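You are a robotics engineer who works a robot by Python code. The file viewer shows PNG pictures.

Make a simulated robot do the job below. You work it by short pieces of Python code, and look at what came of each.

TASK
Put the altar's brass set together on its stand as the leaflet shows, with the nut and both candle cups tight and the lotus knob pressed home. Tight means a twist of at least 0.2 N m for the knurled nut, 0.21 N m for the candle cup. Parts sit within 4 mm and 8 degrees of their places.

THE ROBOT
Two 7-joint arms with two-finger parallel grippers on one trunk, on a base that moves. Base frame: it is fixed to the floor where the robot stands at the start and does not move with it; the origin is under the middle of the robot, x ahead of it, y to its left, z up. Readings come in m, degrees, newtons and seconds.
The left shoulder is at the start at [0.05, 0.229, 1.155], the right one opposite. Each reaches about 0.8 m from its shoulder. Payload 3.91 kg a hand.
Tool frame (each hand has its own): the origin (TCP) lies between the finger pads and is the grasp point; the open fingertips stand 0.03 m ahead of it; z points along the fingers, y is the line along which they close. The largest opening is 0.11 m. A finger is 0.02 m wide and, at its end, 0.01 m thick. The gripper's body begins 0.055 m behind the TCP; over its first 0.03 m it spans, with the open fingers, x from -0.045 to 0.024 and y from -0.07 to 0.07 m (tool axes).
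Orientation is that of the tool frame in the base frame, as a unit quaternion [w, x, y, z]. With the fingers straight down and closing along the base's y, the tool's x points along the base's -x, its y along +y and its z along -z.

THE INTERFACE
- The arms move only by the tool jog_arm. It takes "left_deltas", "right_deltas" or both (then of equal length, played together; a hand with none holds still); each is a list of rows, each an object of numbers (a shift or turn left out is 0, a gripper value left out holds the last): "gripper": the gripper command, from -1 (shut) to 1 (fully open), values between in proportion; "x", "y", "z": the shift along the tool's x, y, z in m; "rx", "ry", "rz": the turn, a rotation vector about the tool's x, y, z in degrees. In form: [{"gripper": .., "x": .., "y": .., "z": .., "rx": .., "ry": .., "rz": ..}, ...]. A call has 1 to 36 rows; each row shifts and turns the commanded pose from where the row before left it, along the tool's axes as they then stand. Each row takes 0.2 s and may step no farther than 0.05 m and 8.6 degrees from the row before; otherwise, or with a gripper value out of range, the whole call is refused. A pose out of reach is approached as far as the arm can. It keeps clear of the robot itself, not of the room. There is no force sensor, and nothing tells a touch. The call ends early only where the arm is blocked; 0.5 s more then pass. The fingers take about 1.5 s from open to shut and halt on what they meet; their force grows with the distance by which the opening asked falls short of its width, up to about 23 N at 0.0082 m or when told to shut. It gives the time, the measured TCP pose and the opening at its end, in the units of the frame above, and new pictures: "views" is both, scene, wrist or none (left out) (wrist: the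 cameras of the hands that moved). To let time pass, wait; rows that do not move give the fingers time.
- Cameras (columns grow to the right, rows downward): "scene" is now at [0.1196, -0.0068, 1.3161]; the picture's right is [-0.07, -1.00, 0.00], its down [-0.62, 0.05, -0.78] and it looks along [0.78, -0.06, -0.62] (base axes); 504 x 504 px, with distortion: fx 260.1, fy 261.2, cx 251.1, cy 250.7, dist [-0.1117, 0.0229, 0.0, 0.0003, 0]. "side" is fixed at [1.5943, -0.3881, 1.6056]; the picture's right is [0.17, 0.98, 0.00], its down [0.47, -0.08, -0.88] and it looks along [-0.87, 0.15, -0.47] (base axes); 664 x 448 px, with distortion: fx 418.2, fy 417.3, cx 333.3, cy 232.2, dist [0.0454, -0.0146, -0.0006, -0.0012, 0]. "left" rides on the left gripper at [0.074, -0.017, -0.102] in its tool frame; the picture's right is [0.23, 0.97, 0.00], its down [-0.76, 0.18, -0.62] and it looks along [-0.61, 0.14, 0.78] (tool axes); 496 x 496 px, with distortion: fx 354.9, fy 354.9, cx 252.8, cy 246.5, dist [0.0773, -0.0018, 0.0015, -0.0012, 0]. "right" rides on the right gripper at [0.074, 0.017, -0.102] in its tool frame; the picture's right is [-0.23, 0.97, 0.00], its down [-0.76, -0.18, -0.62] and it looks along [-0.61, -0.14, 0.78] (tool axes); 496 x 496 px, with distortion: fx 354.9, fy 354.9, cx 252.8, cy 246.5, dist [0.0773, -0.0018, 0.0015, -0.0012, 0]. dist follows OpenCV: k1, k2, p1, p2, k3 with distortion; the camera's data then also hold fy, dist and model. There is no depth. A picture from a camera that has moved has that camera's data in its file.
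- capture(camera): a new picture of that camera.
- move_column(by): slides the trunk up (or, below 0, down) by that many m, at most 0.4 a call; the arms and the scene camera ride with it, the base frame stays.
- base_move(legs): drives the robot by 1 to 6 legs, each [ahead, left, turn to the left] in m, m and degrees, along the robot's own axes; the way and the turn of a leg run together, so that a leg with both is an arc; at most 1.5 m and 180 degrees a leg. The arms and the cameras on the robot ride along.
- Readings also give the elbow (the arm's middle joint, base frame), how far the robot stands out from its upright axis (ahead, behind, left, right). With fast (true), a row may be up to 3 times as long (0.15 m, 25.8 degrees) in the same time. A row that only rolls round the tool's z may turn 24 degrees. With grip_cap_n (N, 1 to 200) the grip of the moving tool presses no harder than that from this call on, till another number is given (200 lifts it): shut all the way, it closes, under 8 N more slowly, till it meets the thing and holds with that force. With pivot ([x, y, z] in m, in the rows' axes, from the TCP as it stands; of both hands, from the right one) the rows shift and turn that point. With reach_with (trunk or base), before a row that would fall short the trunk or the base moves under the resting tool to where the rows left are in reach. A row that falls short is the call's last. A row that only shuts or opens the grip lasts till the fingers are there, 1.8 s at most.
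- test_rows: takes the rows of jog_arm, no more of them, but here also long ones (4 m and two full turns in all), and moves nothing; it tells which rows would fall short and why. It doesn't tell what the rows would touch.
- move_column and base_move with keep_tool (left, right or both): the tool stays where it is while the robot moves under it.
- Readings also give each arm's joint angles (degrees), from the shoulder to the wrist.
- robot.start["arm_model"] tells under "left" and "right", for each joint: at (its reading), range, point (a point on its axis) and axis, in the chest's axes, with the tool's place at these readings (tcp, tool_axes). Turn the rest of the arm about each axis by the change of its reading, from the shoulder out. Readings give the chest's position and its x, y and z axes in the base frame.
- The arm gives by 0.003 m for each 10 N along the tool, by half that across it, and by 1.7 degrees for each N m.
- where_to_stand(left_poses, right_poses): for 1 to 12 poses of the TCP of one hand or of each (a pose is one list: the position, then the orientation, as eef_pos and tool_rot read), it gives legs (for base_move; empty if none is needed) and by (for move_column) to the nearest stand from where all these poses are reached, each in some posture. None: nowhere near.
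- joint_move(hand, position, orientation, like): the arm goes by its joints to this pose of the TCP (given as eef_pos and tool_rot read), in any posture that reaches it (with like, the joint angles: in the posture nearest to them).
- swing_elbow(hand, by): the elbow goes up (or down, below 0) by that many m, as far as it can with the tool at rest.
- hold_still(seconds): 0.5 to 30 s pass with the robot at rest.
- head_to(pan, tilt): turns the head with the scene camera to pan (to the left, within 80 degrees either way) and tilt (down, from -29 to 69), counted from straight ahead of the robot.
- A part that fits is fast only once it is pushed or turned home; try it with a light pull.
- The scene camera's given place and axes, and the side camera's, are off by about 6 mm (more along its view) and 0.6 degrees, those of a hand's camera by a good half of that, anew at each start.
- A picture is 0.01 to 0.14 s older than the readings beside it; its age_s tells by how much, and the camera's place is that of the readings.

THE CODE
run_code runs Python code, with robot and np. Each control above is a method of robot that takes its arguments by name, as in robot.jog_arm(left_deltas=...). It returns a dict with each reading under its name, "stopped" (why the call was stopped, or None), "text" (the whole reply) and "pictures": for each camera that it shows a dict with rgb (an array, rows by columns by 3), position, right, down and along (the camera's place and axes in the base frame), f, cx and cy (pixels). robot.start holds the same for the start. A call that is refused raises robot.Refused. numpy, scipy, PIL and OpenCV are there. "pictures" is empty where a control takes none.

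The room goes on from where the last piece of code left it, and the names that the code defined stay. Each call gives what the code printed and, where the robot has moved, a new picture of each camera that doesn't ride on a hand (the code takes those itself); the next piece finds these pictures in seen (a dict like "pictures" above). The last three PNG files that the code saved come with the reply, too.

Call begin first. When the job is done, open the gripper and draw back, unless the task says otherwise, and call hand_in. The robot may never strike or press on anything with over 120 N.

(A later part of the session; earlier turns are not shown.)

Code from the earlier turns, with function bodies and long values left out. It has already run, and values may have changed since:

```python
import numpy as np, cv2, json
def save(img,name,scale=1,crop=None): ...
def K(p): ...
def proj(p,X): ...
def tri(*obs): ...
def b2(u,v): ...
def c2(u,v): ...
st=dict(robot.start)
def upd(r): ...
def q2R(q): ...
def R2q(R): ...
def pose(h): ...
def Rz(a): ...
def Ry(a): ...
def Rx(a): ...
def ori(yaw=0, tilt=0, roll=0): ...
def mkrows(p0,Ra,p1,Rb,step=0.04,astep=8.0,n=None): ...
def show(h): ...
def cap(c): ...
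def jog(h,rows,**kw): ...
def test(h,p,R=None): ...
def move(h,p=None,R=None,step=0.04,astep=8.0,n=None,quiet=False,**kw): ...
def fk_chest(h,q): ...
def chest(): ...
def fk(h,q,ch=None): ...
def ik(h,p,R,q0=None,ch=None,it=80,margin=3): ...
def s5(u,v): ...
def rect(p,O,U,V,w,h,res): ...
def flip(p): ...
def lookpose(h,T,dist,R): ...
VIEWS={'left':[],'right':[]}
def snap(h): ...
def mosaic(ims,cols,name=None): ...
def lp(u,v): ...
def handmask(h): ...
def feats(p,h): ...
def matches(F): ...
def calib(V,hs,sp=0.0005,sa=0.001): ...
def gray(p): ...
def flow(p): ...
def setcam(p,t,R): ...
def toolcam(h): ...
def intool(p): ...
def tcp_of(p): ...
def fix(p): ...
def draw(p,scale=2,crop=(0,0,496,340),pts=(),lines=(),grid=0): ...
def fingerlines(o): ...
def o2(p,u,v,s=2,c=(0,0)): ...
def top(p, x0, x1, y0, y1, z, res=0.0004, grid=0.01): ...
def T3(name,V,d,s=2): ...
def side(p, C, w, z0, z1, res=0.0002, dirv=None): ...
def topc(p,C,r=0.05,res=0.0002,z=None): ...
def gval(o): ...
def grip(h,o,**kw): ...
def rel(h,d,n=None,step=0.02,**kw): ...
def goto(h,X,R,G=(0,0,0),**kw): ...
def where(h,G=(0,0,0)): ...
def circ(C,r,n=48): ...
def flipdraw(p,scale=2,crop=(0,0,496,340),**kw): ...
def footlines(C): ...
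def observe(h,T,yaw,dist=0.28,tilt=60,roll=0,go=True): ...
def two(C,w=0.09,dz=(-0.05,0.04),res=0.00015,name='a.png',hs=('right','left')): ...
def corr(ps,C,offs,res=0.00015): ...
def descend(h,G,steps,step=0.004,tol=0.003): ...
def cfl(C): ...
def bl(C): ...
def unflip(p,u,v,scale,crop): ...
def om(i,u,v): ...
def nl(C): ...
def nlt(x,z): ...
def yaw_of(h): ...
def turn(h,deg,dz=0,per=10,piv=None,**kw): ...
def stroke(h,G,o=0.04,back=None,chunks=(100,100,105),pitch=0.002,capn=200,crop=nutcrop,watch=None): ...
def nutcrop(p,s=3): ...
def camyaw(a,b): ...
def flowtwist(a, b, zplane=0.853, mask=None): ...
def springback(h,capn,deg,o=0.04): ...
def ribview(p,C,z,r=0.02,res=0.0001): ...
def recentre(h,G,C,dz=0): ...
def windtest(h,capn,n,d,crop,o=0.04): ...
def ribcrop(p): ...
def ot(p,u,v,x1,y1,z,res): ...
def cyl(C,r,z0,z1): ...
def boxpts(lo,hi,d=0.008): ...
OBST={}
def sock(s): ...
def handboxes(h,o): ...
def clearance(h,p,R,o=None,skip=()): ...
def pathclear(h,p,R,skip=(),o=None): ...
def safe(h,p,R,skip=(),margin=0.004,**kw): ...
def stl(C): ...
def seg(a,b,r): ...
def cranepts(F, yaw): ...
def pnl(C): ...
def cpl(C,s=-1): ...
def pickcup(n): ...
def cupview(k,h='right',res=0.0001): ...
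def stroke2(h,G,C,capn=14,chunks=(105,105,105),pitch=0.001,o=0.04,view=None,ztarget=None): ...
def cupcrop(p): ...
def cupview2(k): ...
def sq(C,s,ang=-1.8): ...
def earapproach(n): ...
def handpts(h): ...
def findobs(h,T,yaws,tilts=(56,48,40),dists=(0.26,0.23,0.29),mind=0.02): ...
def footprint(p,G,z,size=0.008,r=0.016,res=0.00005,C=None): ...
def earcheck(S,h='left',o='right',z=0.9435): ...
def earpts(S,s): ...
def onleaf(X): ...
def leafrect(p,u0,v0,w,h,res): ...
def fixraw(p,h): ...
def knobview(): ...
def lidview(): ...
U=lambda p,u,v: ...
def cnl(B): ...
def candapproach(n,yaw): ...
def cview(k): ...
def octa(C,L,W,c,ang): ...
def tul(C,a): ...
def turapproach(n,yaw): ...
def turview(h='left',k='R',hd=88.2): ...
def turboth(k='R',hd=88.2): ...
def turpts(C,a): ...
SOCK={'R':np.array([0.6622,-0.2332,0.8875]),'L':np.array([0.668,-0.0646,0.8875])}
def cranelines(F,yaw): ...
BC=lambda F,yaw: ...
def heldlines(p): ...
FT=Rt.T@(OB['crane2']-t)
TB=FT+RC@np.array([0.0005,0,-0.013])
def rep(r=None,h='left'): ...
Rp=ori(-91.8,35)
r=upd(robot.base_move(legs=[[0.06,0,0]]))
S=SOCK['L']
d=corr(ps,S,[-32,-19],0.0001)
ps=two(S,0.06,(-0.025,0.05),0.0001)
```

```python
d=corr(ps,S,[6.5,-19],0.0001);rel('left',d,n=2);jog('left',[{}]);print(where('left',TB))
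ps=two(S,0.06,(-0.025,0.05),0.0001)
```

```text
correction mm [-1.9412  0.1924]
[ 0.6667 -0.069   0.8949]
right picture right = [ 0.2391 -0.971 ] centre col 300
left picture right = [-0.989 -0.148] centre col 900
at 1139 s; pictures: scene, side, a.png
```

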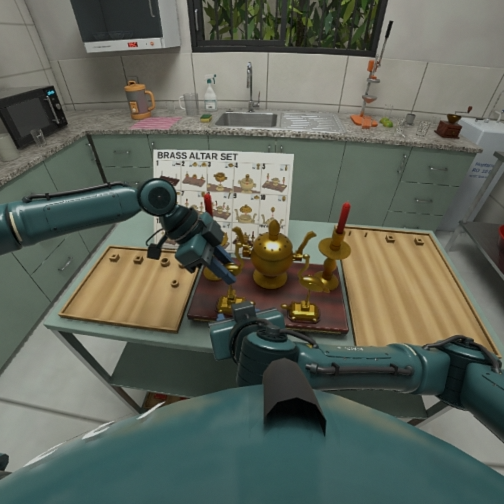

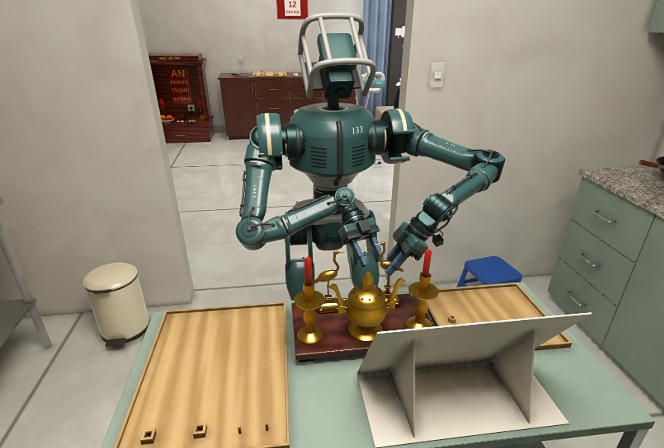

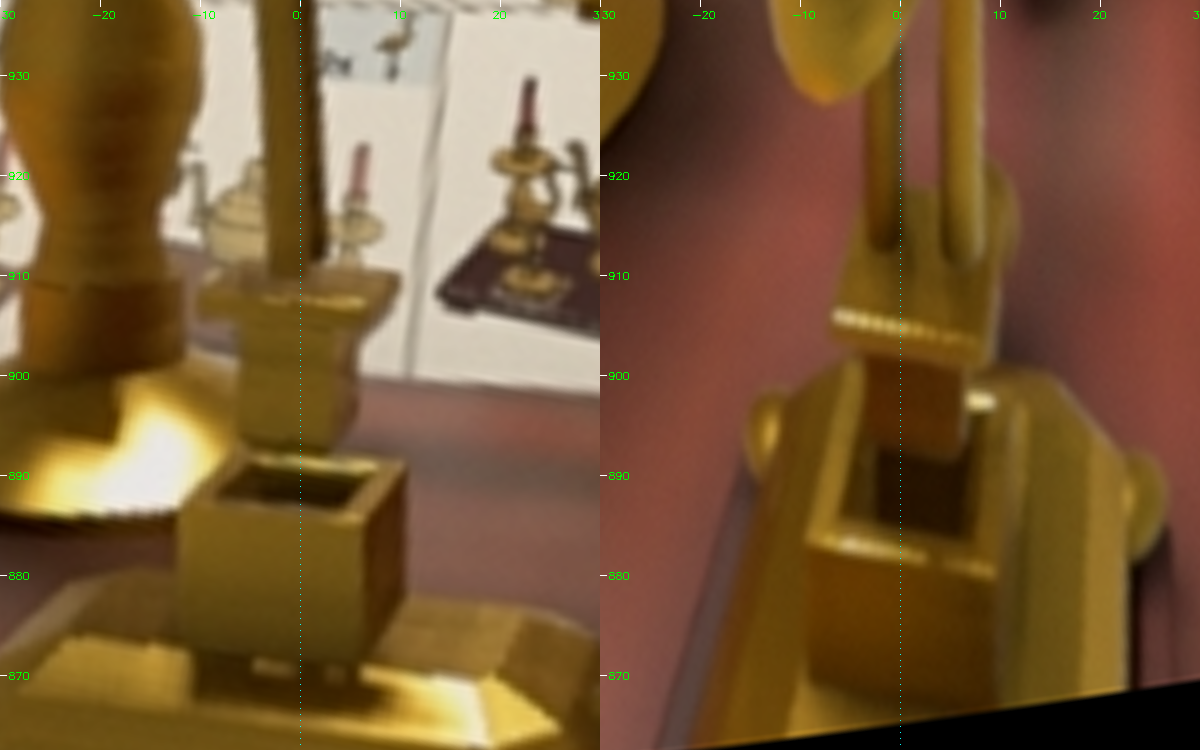

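```python
d=corr(ps,S,[7,0],0.0001);rel('left',d+[0,0,-0.005],step=0.003);print(where('left',TB))
ps=two(S,0.06,(-0.025,0.05),0.0001)
```

```text
correction mm [-0.104   0.6953]
[ 0.6664 -0.068   0.8891]
right picture right = [ 0.2387 -0.9711] centre col 300
left picture right = [-0.9892 -0.1463] centre col 900
at 1140 s; pictures: scene, side, a.png
```

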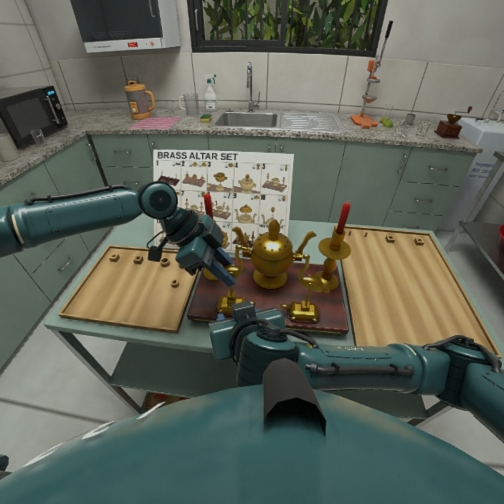

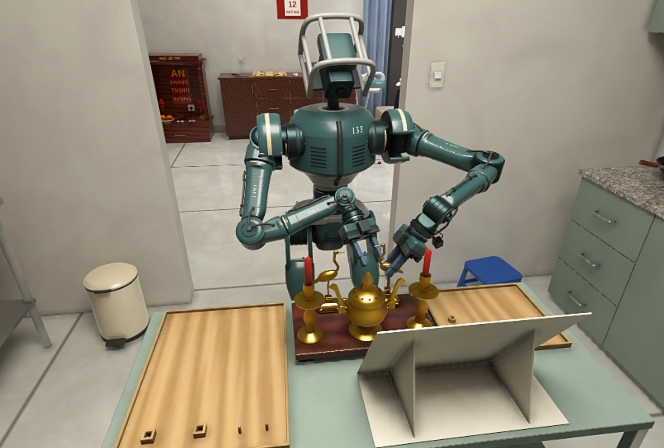

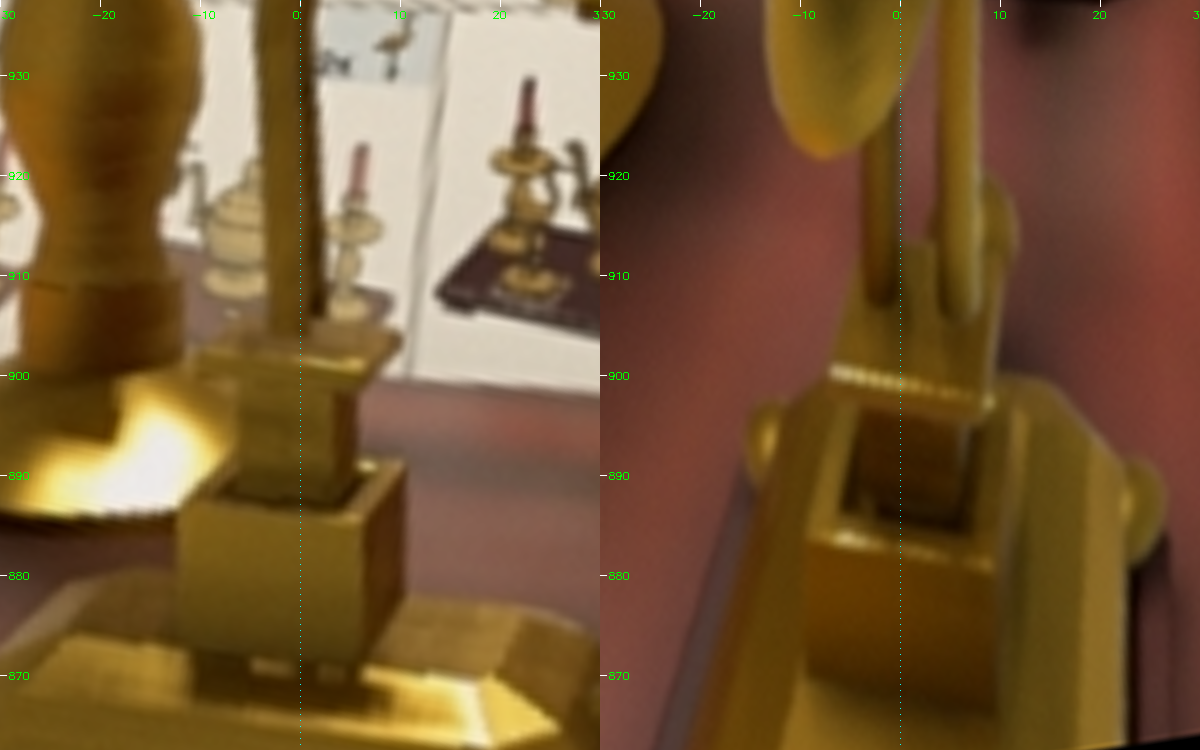

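```python
descend('left',TB,[0.004,0.004,0.003],step=0.003,tol=0.004)
ps=two(S,0.06,(-0.025,0.05),0.0001)
```

```text
down 4.0 [ 0.6663 -0.0678  0.885 ] lag mm -0.1
down 8.0 [ 0.6674 -0.0677  0.8807] lag mm -0.4
down 11.0 [ 0.667  -0.066   0.8792] lag mm 1.1
right picture right = [ 0.2387 -0.9711] centre col 300
left picture right = [-0.9883 -0.1524] centre col 900
at 1142 s; pictures: scene, side, a.png
```

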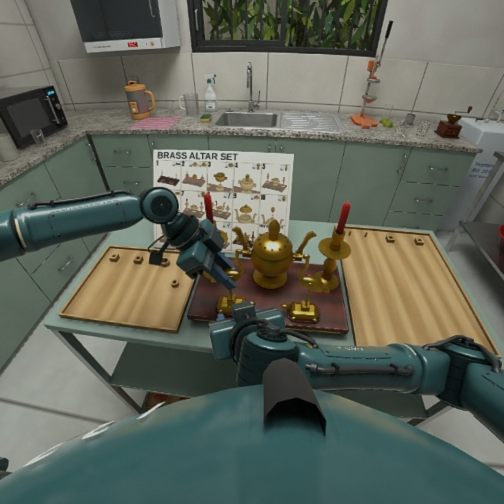

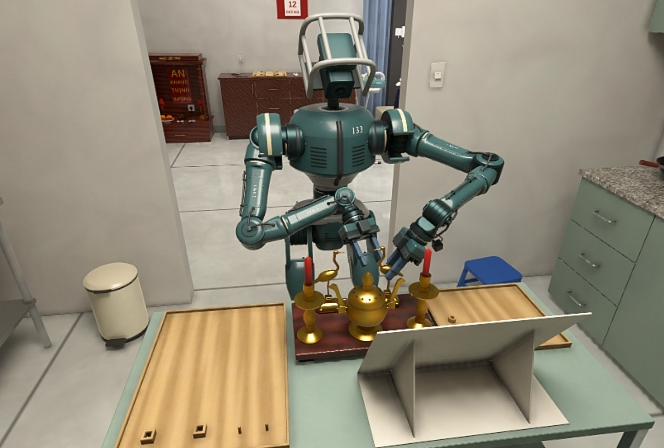

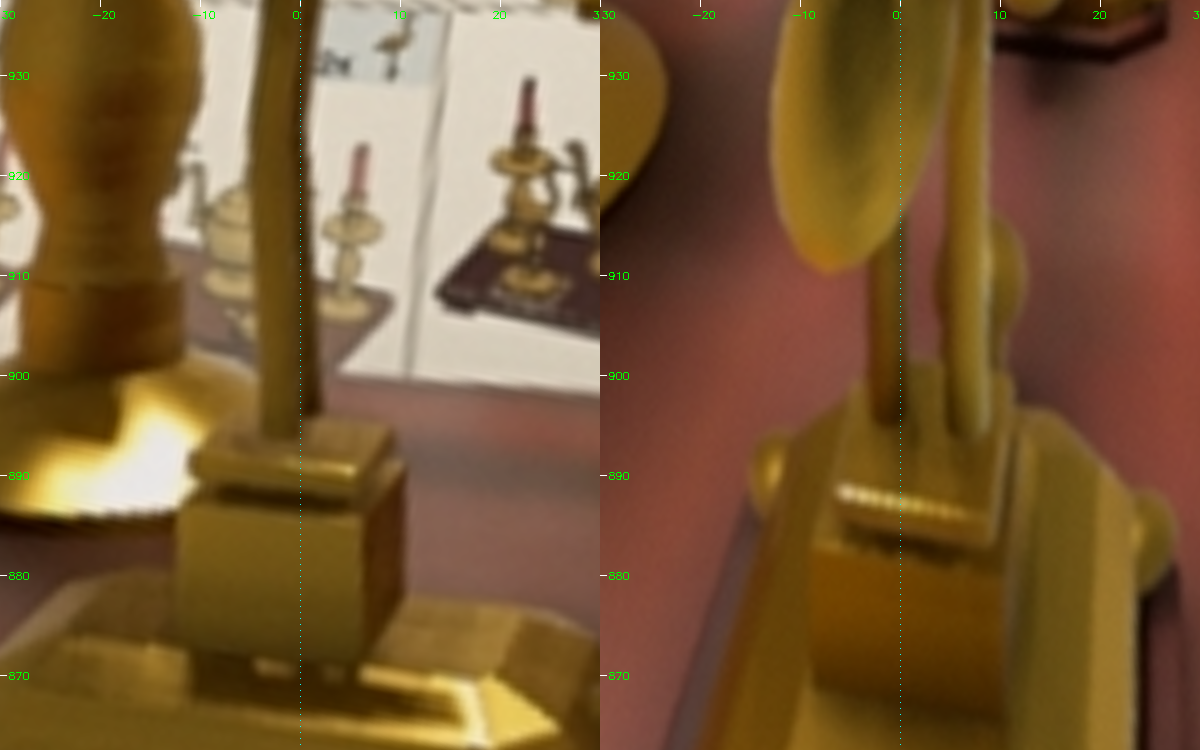

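```python
descend('left',TB,[0.002],step=0.003,tol=0.004)
ps=two(S,0.06,(-0.025,0.05),0.0001,name='b.png')
jog('left',[{'gripper':gval(0.031)}]);jog('left',[{}]*2)
grip('left',0.05)
ps=two(S,0.06,(-0.025,0.05),0.0001)
save(flipdraw(ps[1],3,(100,0,400,330)),'c.png')
```

```text
down 2.0 [ 0.6673 -0.0678  0.8771] lag mm -0.1
right picture right = [ 0.2386 -0.9711] centre col 300
left picture right = [-0.9894 -0.1452] centre col 900
left opening 0.0502
right picture right = [ 0.239 -0.971] centre col 300
left picture right = [-0.9889 -0.1483] centre col 900
at 1144 s; pictures: scene, side, b.png, a.png, c.png
```

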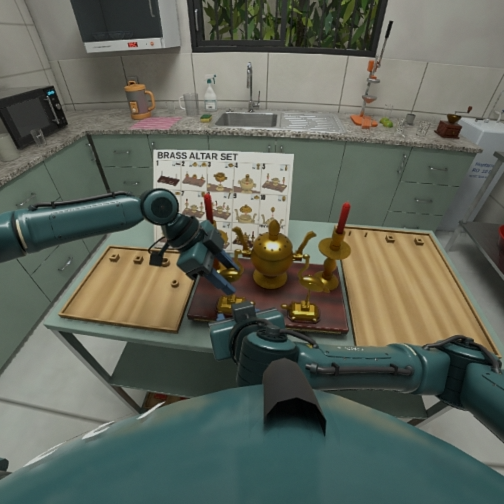

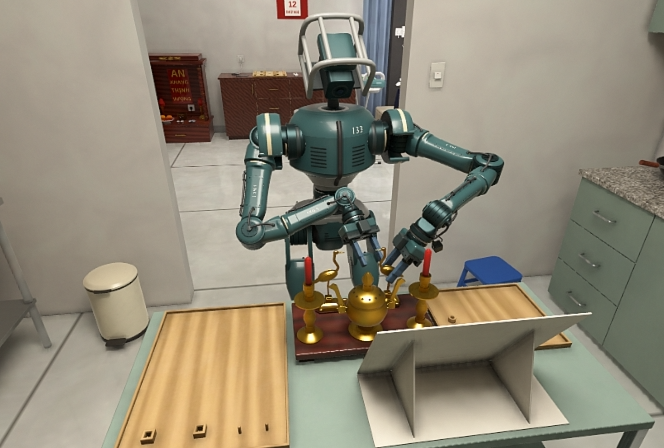

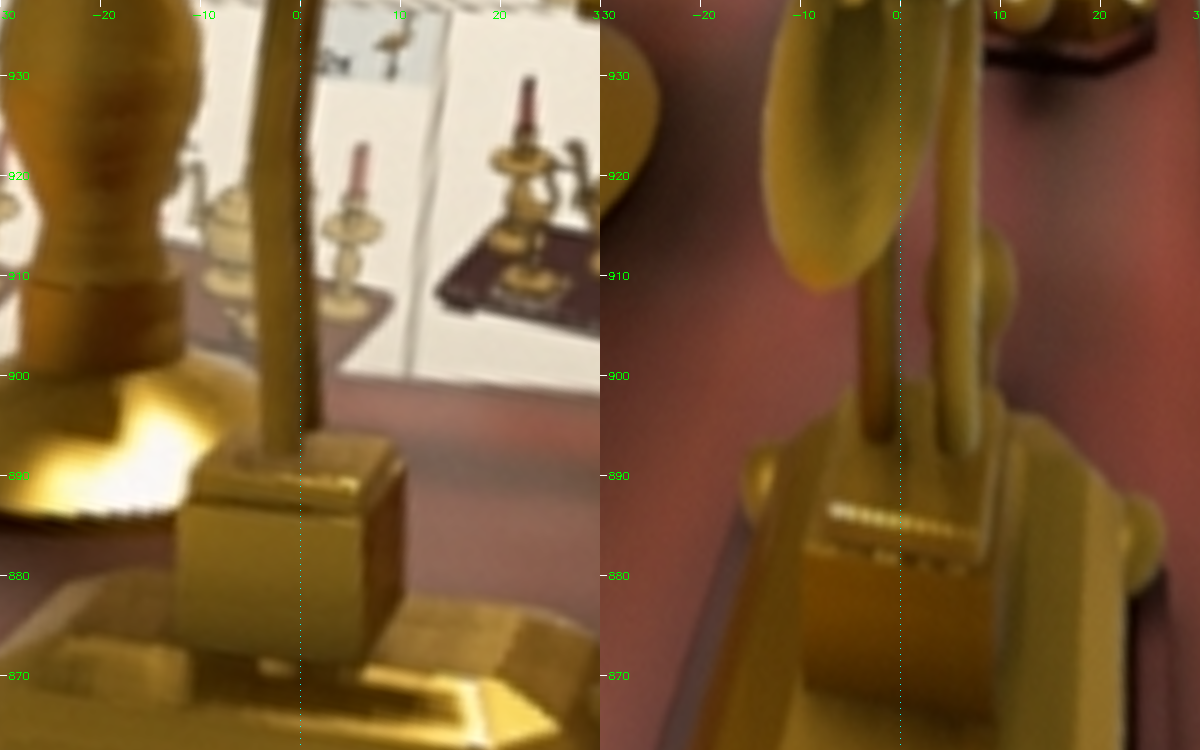

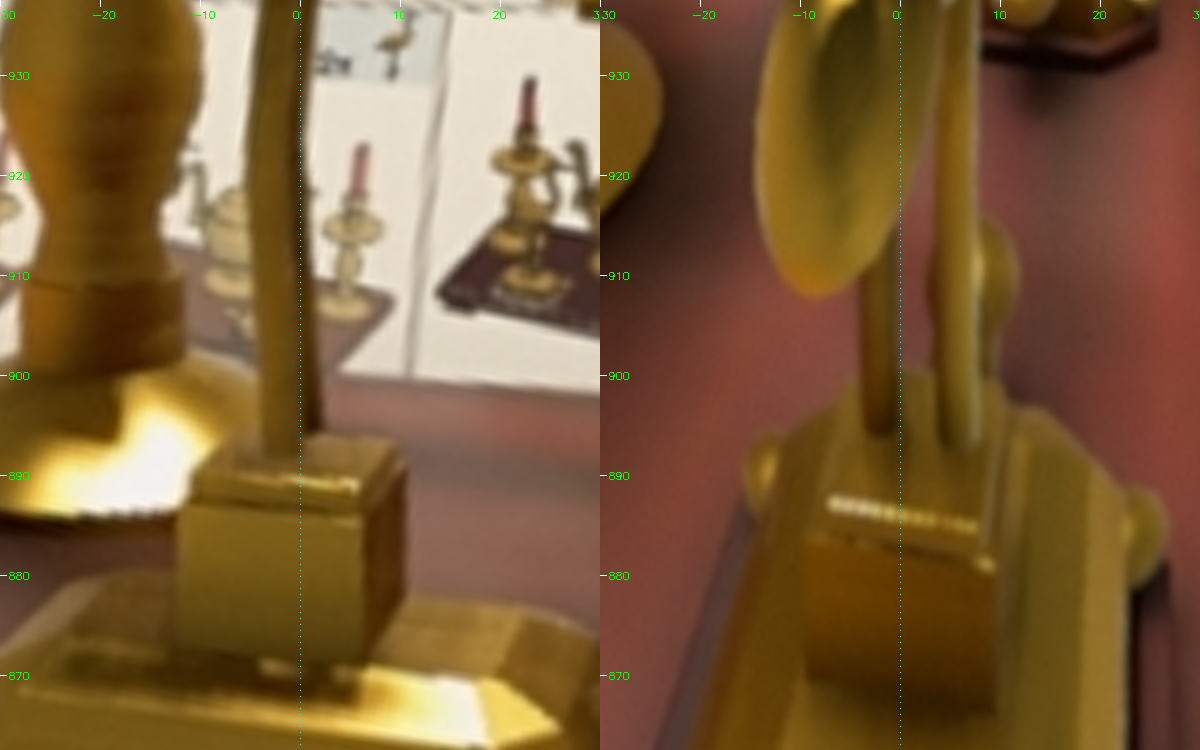

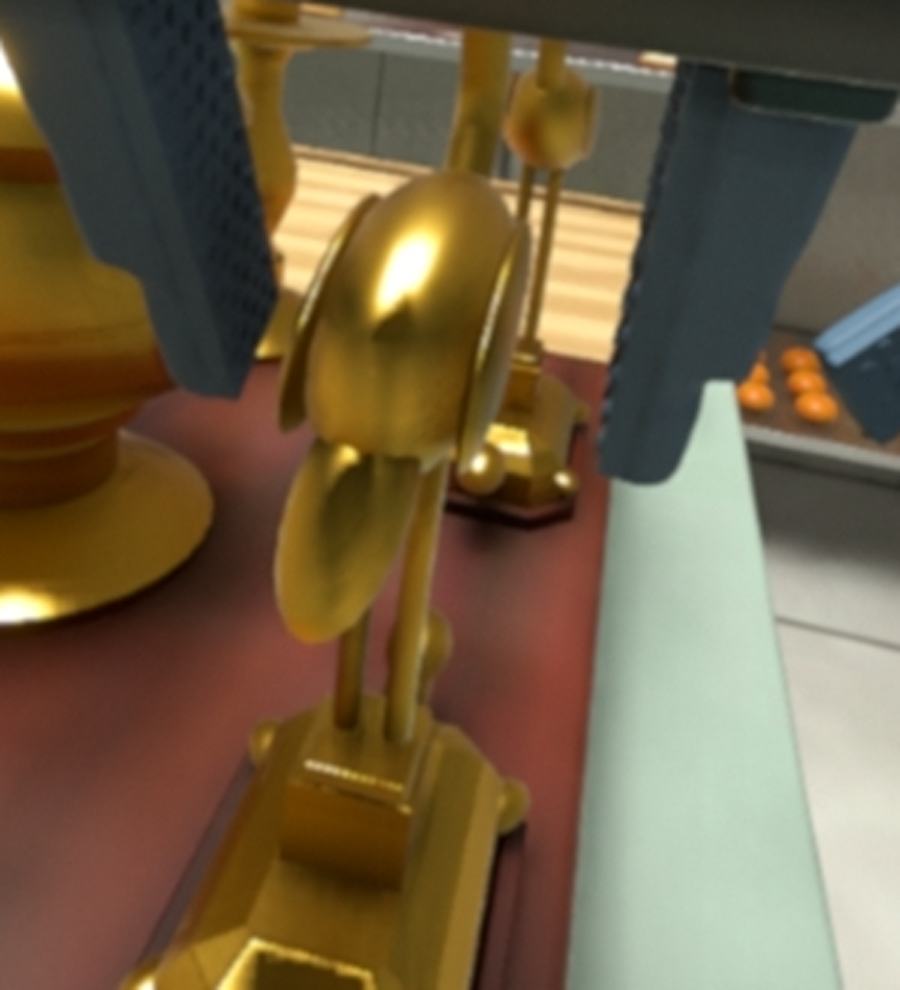

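```python
del OBST['held'];OBST['craneL']=cranepts(SOCK['L']+[0,0,0.003],-91.8)
jog('left',[{'z':-0.01}]*3+[{'z':-0.02}]*3)
p=fix(snap('left'));save(flipdraw(p,2,(0,0,496,400),lines=cranelines(SOCK['L']+[0,0,0.003],-91.8)),'b.png')
safe('left',(0.60,0.20,1.08),ori(-60,30),margin=0.012)
grip('right',0.11)
safe('right',(0.56,-0.13,0.985),ori(8,48),margin=0.03)
q=fix(snap('right'));save(flipdraw(q,3,(0,0,496,400)),'a.png');print(st['right_joint angles'])
```

```text
right opening 0.1102
[43.2, 13.7, -78.9, 127.9, -0.8, -107.5, 73.5]
at 1150 s; pictures: scene, side, b.png, a.png
```

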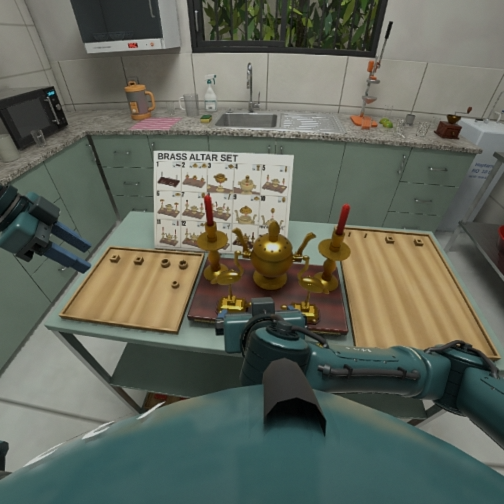

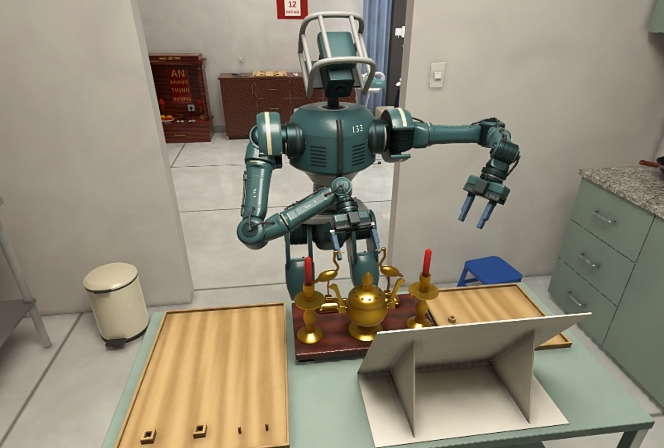

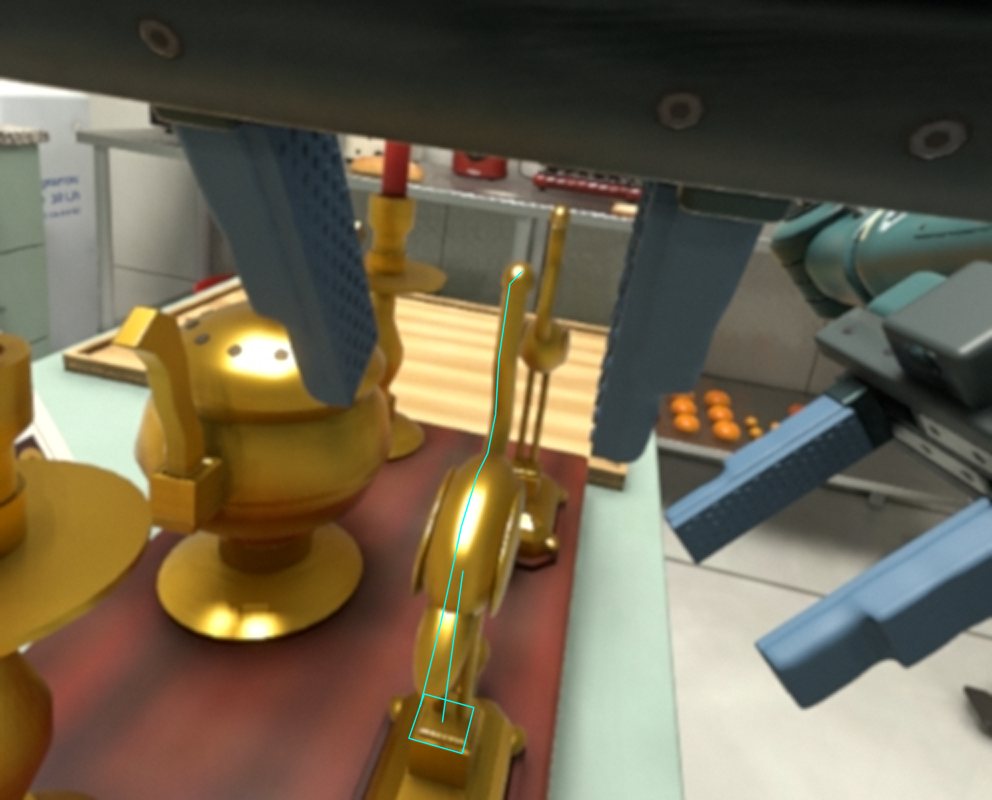

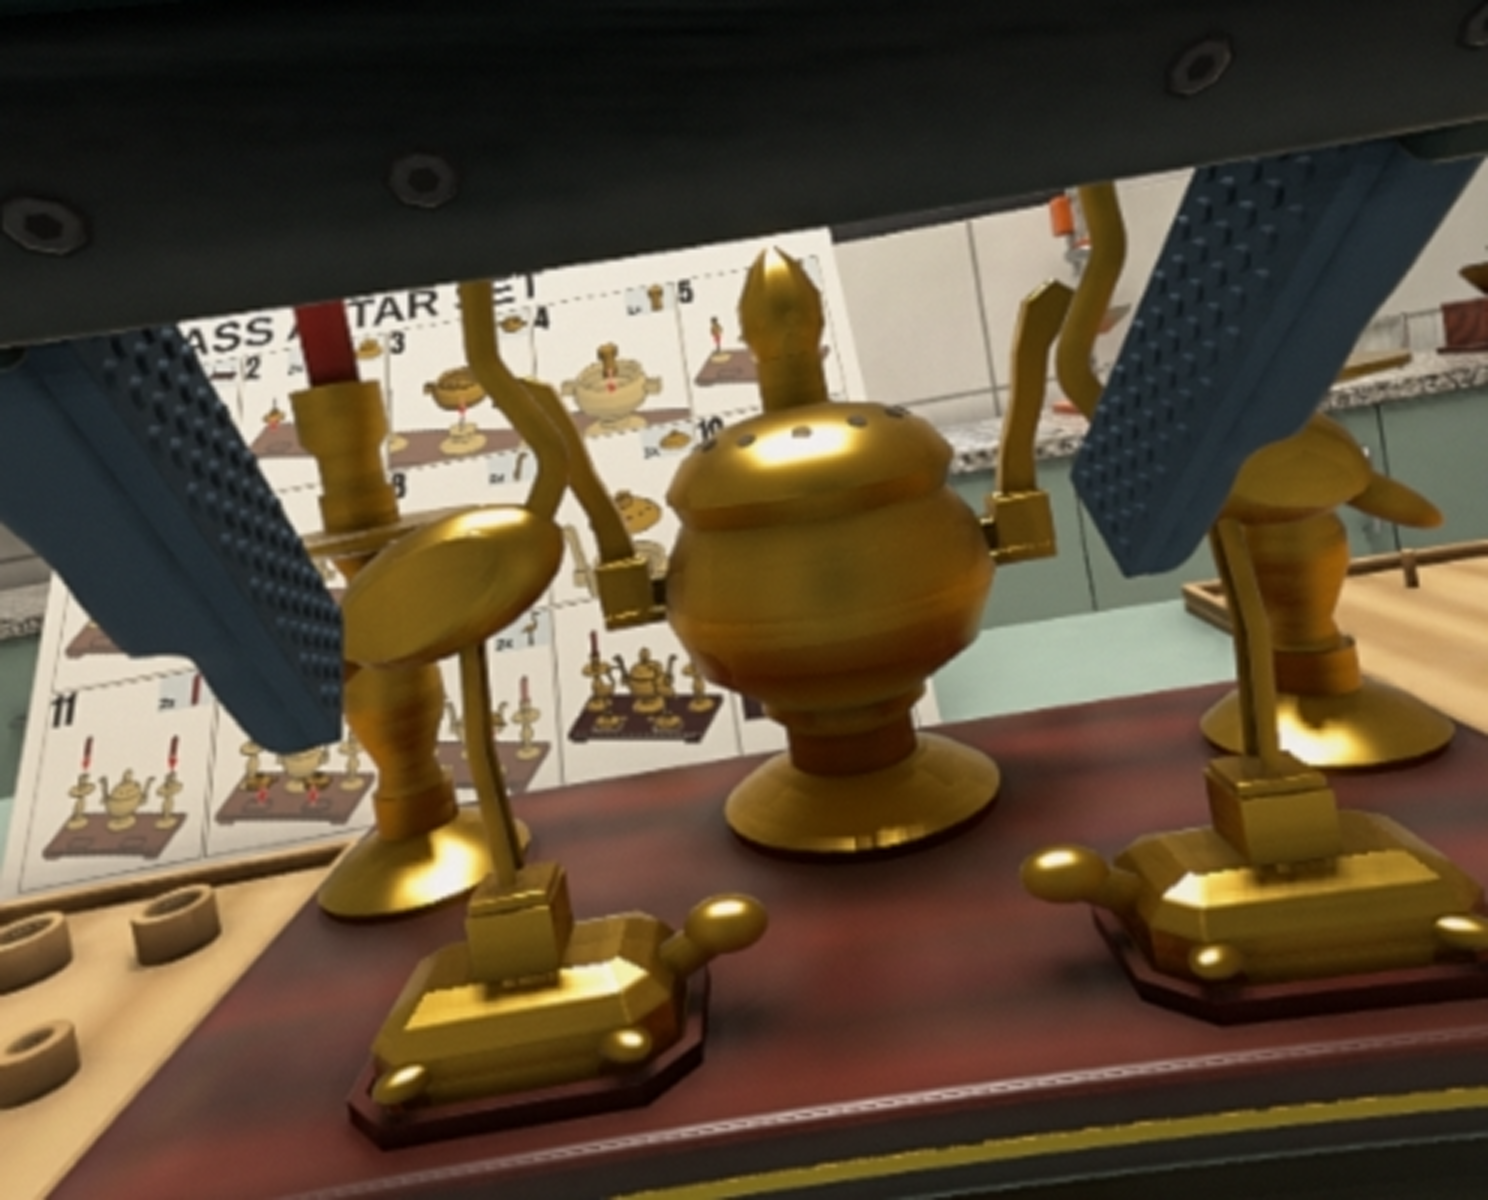

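```python
r=upd(robot.base_move(legs=[[-0.10,0,0]]));print(r['stopped'],st['robot x, y, heading'])
grip('left',0.11)
pp,RR=pose('right')
safe('right',(0.47,-0.22,1.01),ori(45,35),margin=0.03)
safe('right',(0.48,-0.46,1.06),ori(55,30),margin=0.03)
C=np.array([0.915,-0.10,0.875]);cand=[]
for h in VIEWS:
    for i,v in enumerate(VIEWS[h]):
        try: f=fix(v)
        except Exception: continue
        d=C-f['position']
        if d@f['along']<0.1: continue
        u,w=proj(f,C)
        if 90<u<400 and 40<w<260: cand.append((np.linalg.norm(d),h,i,int(u),int(w)))
cand.sort();print(cand[:14])
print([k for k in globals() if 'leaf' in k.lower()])
import os,glob;print(sorted(glob.glob('*.png')))
```

```text
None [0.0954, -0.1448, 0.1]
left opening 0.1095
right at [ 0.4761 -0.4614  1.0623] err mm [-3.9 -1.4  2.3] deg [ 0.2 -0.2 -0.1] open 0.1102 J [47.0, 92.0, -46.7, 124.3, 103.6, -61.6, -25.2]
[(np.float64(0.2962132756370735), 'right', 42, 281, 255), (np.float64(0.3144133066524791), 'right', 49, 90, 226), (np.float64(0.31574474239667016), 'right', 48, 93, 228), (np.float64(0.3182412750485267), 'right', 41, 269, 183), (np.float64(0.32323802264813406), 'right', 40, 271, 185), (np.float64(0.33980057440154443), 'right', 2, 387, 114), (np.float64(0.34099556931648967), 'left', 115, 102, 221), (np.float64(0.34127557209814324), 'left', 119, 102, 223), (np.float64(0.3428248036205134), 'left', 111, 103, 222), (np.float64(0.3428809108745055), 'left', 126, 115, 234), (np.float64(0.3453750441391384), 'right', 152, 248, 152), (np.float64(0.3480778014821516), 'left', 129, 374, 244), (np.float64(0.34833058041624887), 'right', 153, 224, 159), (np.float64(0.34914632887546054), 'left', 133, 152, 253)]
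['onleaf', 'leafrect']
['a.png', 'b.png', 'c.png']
at 1157 s; pictures: scene, side
```

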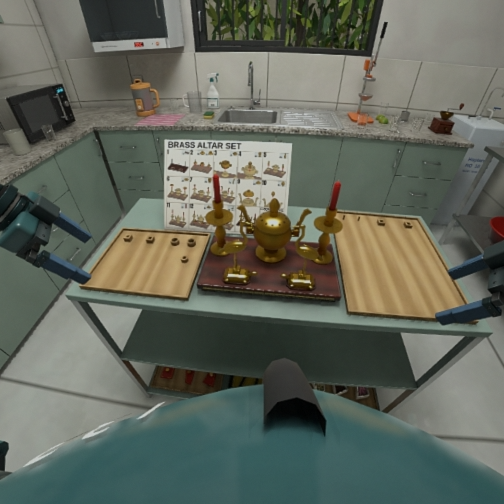

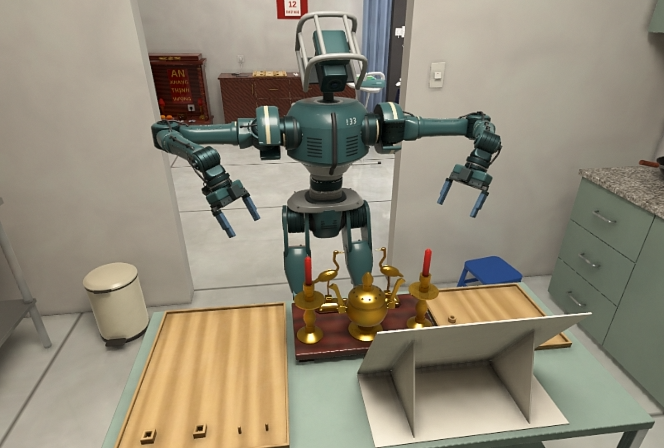

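```python
ims=[]
for h,i in(('right',2),('right',3),('right',1),('right',4)):
    f=fix(VIEWS[h][i]);ims.append(flipdraw(f,2,(0,0,496,330)))
mosaic(ims,2,'a.png')
s=seen['scene']['rgb'][160:310,180:360];t=seen['side']['rgb'][230:380,280:460]
mosaic([cv2.resize(x,None,fx=5,fy=5,interpolation=cv2.INTER_CUBIC) for x in(s,t)],2,'b.png')
```

```text
at 1157 s; pictures: a.png, b.png
```

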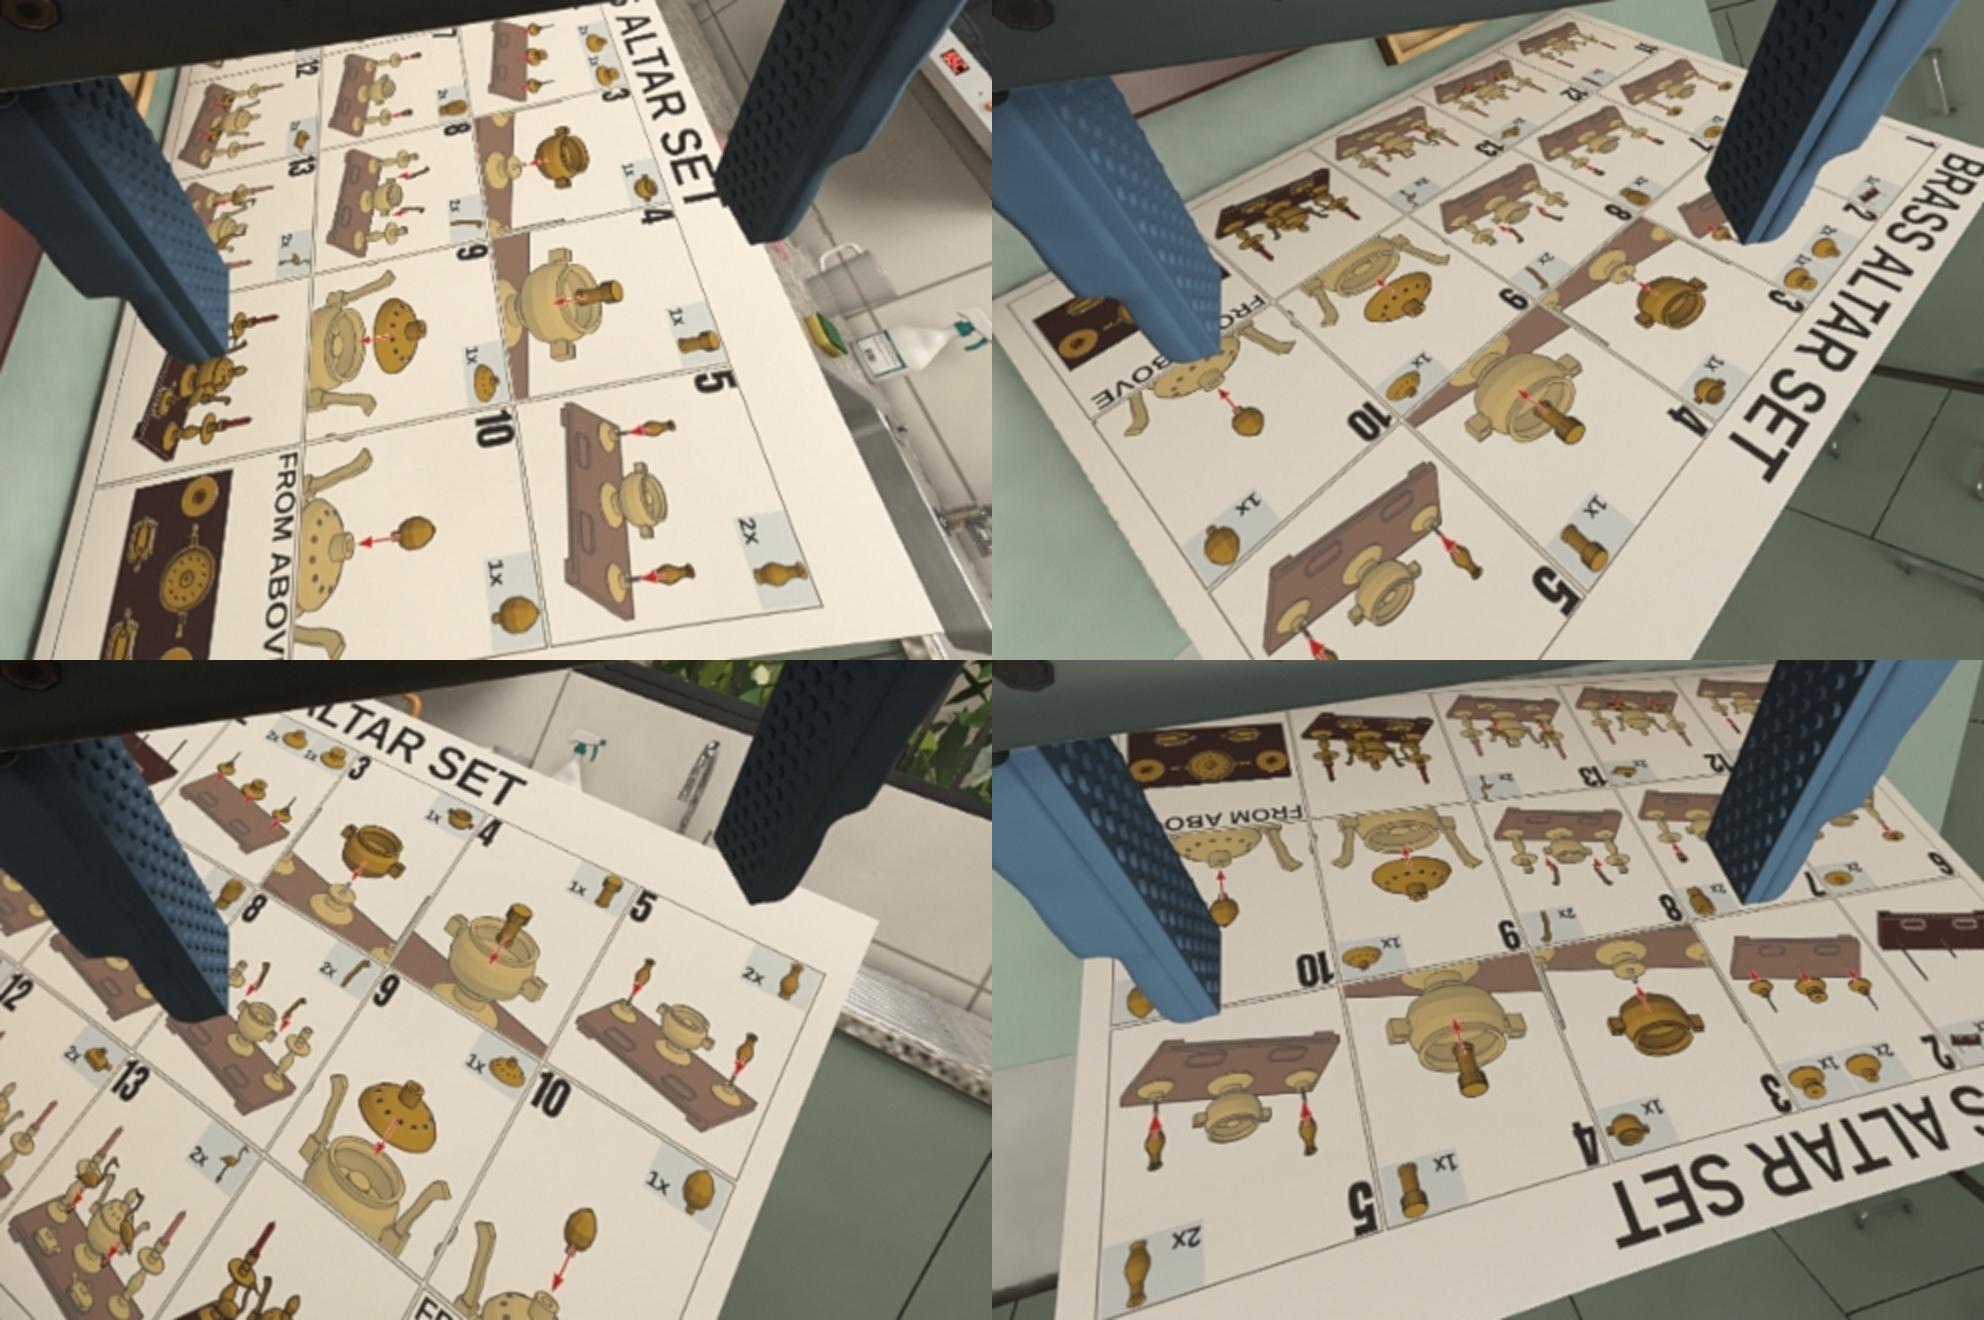

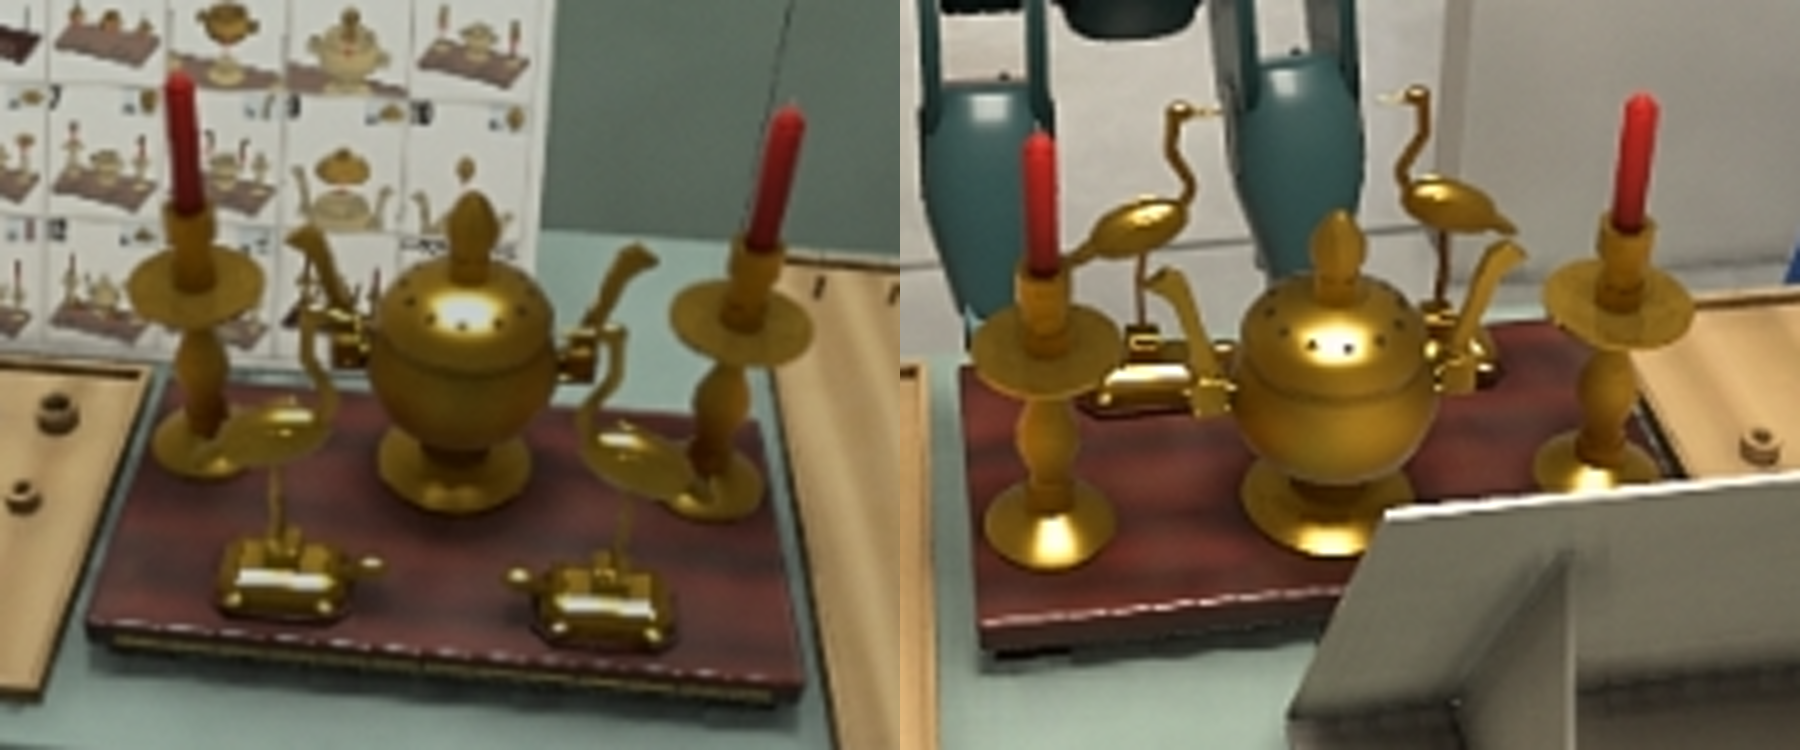

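```python
a=flipdraw(fix(VIEWS['right'][1]),2,(0,0,496,330))[400:660,0:300]
b=np.rot90(flipdraw(fix(VIEWS['right'][2]),2,(0,0,496,330))[440:660,60:280],1)
z=lambda x,s:cv2.resize(np.ascontiguousarray(x),(int(x.shape[1]*s/x.shape[0]),s),interpolation=cv2.INTER_CUBIC)
save(np.hstack([z(a,780),z(b,780)]),'a.png')
s0=cap('side')['rgb'].astype(float);upd(robot.hold_still(seconds=5));s1=cap('side')['rgb'].astype(float)
D=cv2.GaussianBlur(np.abs(s1/s1.mean()-s0/s0.mean()).mean(2),(5,5),0)[235:370,285:450];print('largest change over the set',D.max(),'openings',st['left_opening'],st['right_opening'])
```

```text
largest change over the set 0.029566473325032892 openings 0.1095 0.1102
at 1162 s; pictures: scene, side, a.png
```

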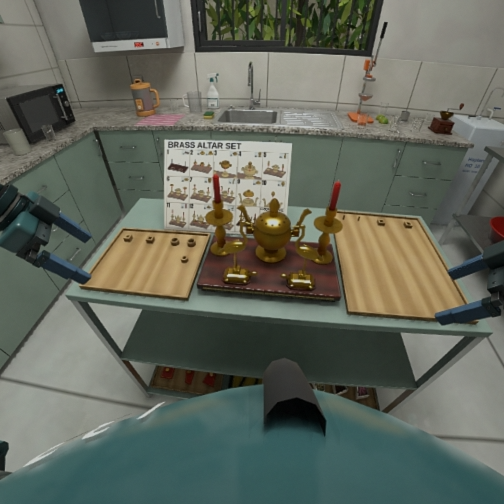

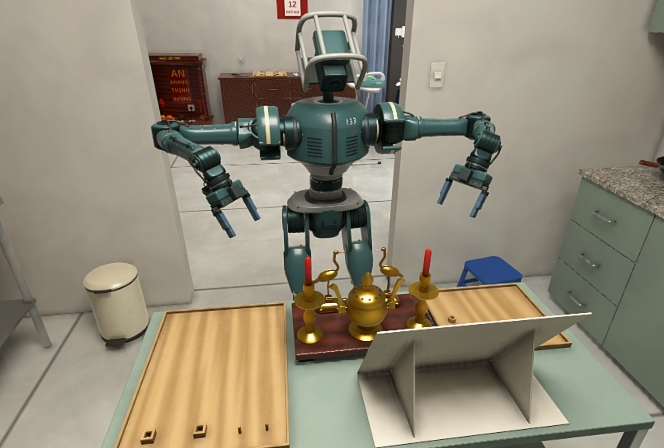

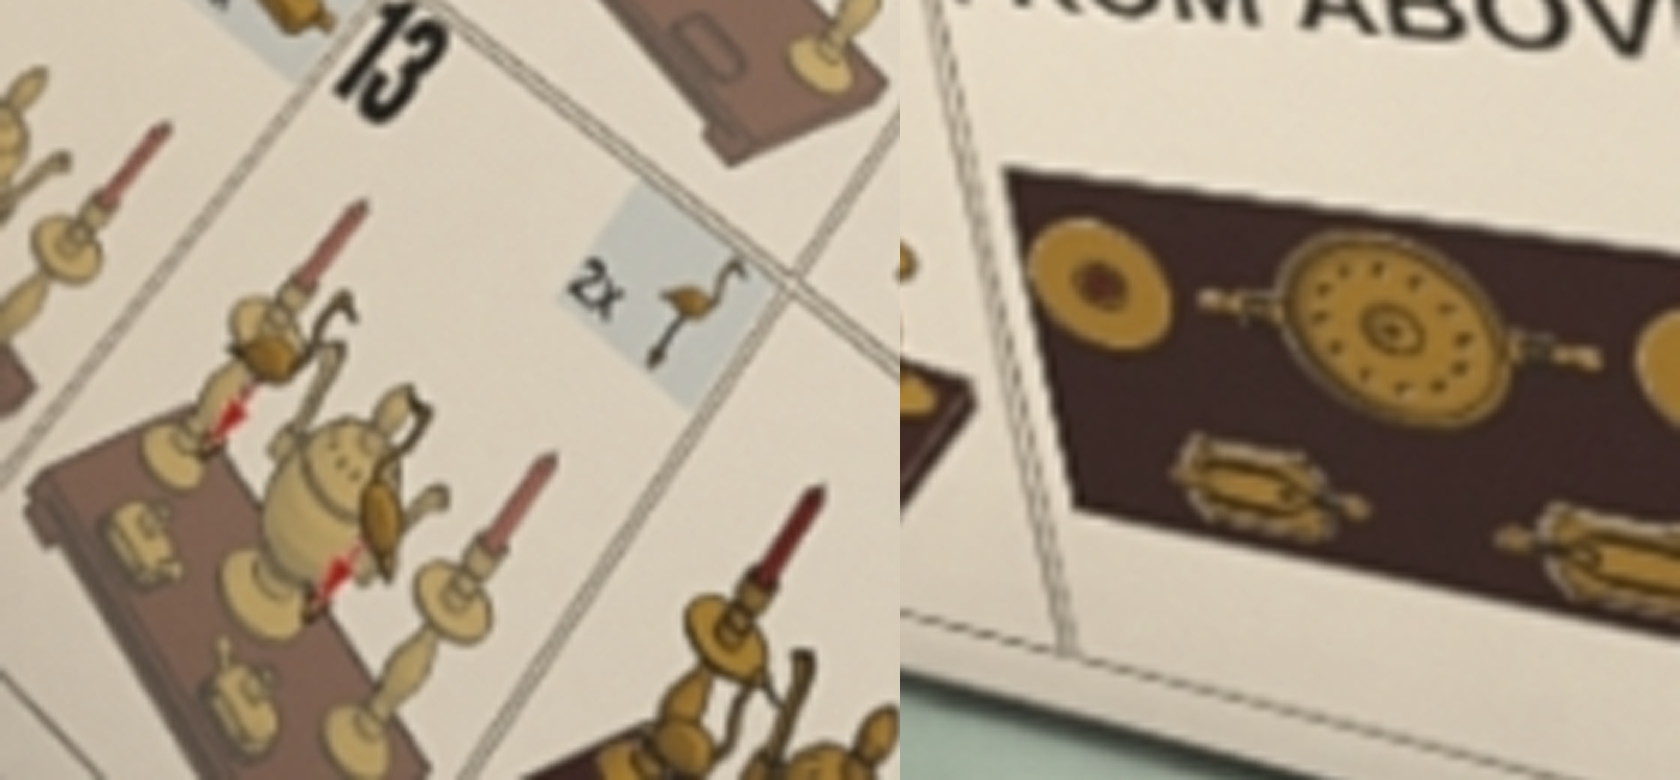

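Request:
hand_in()

```text
Handed in.
```

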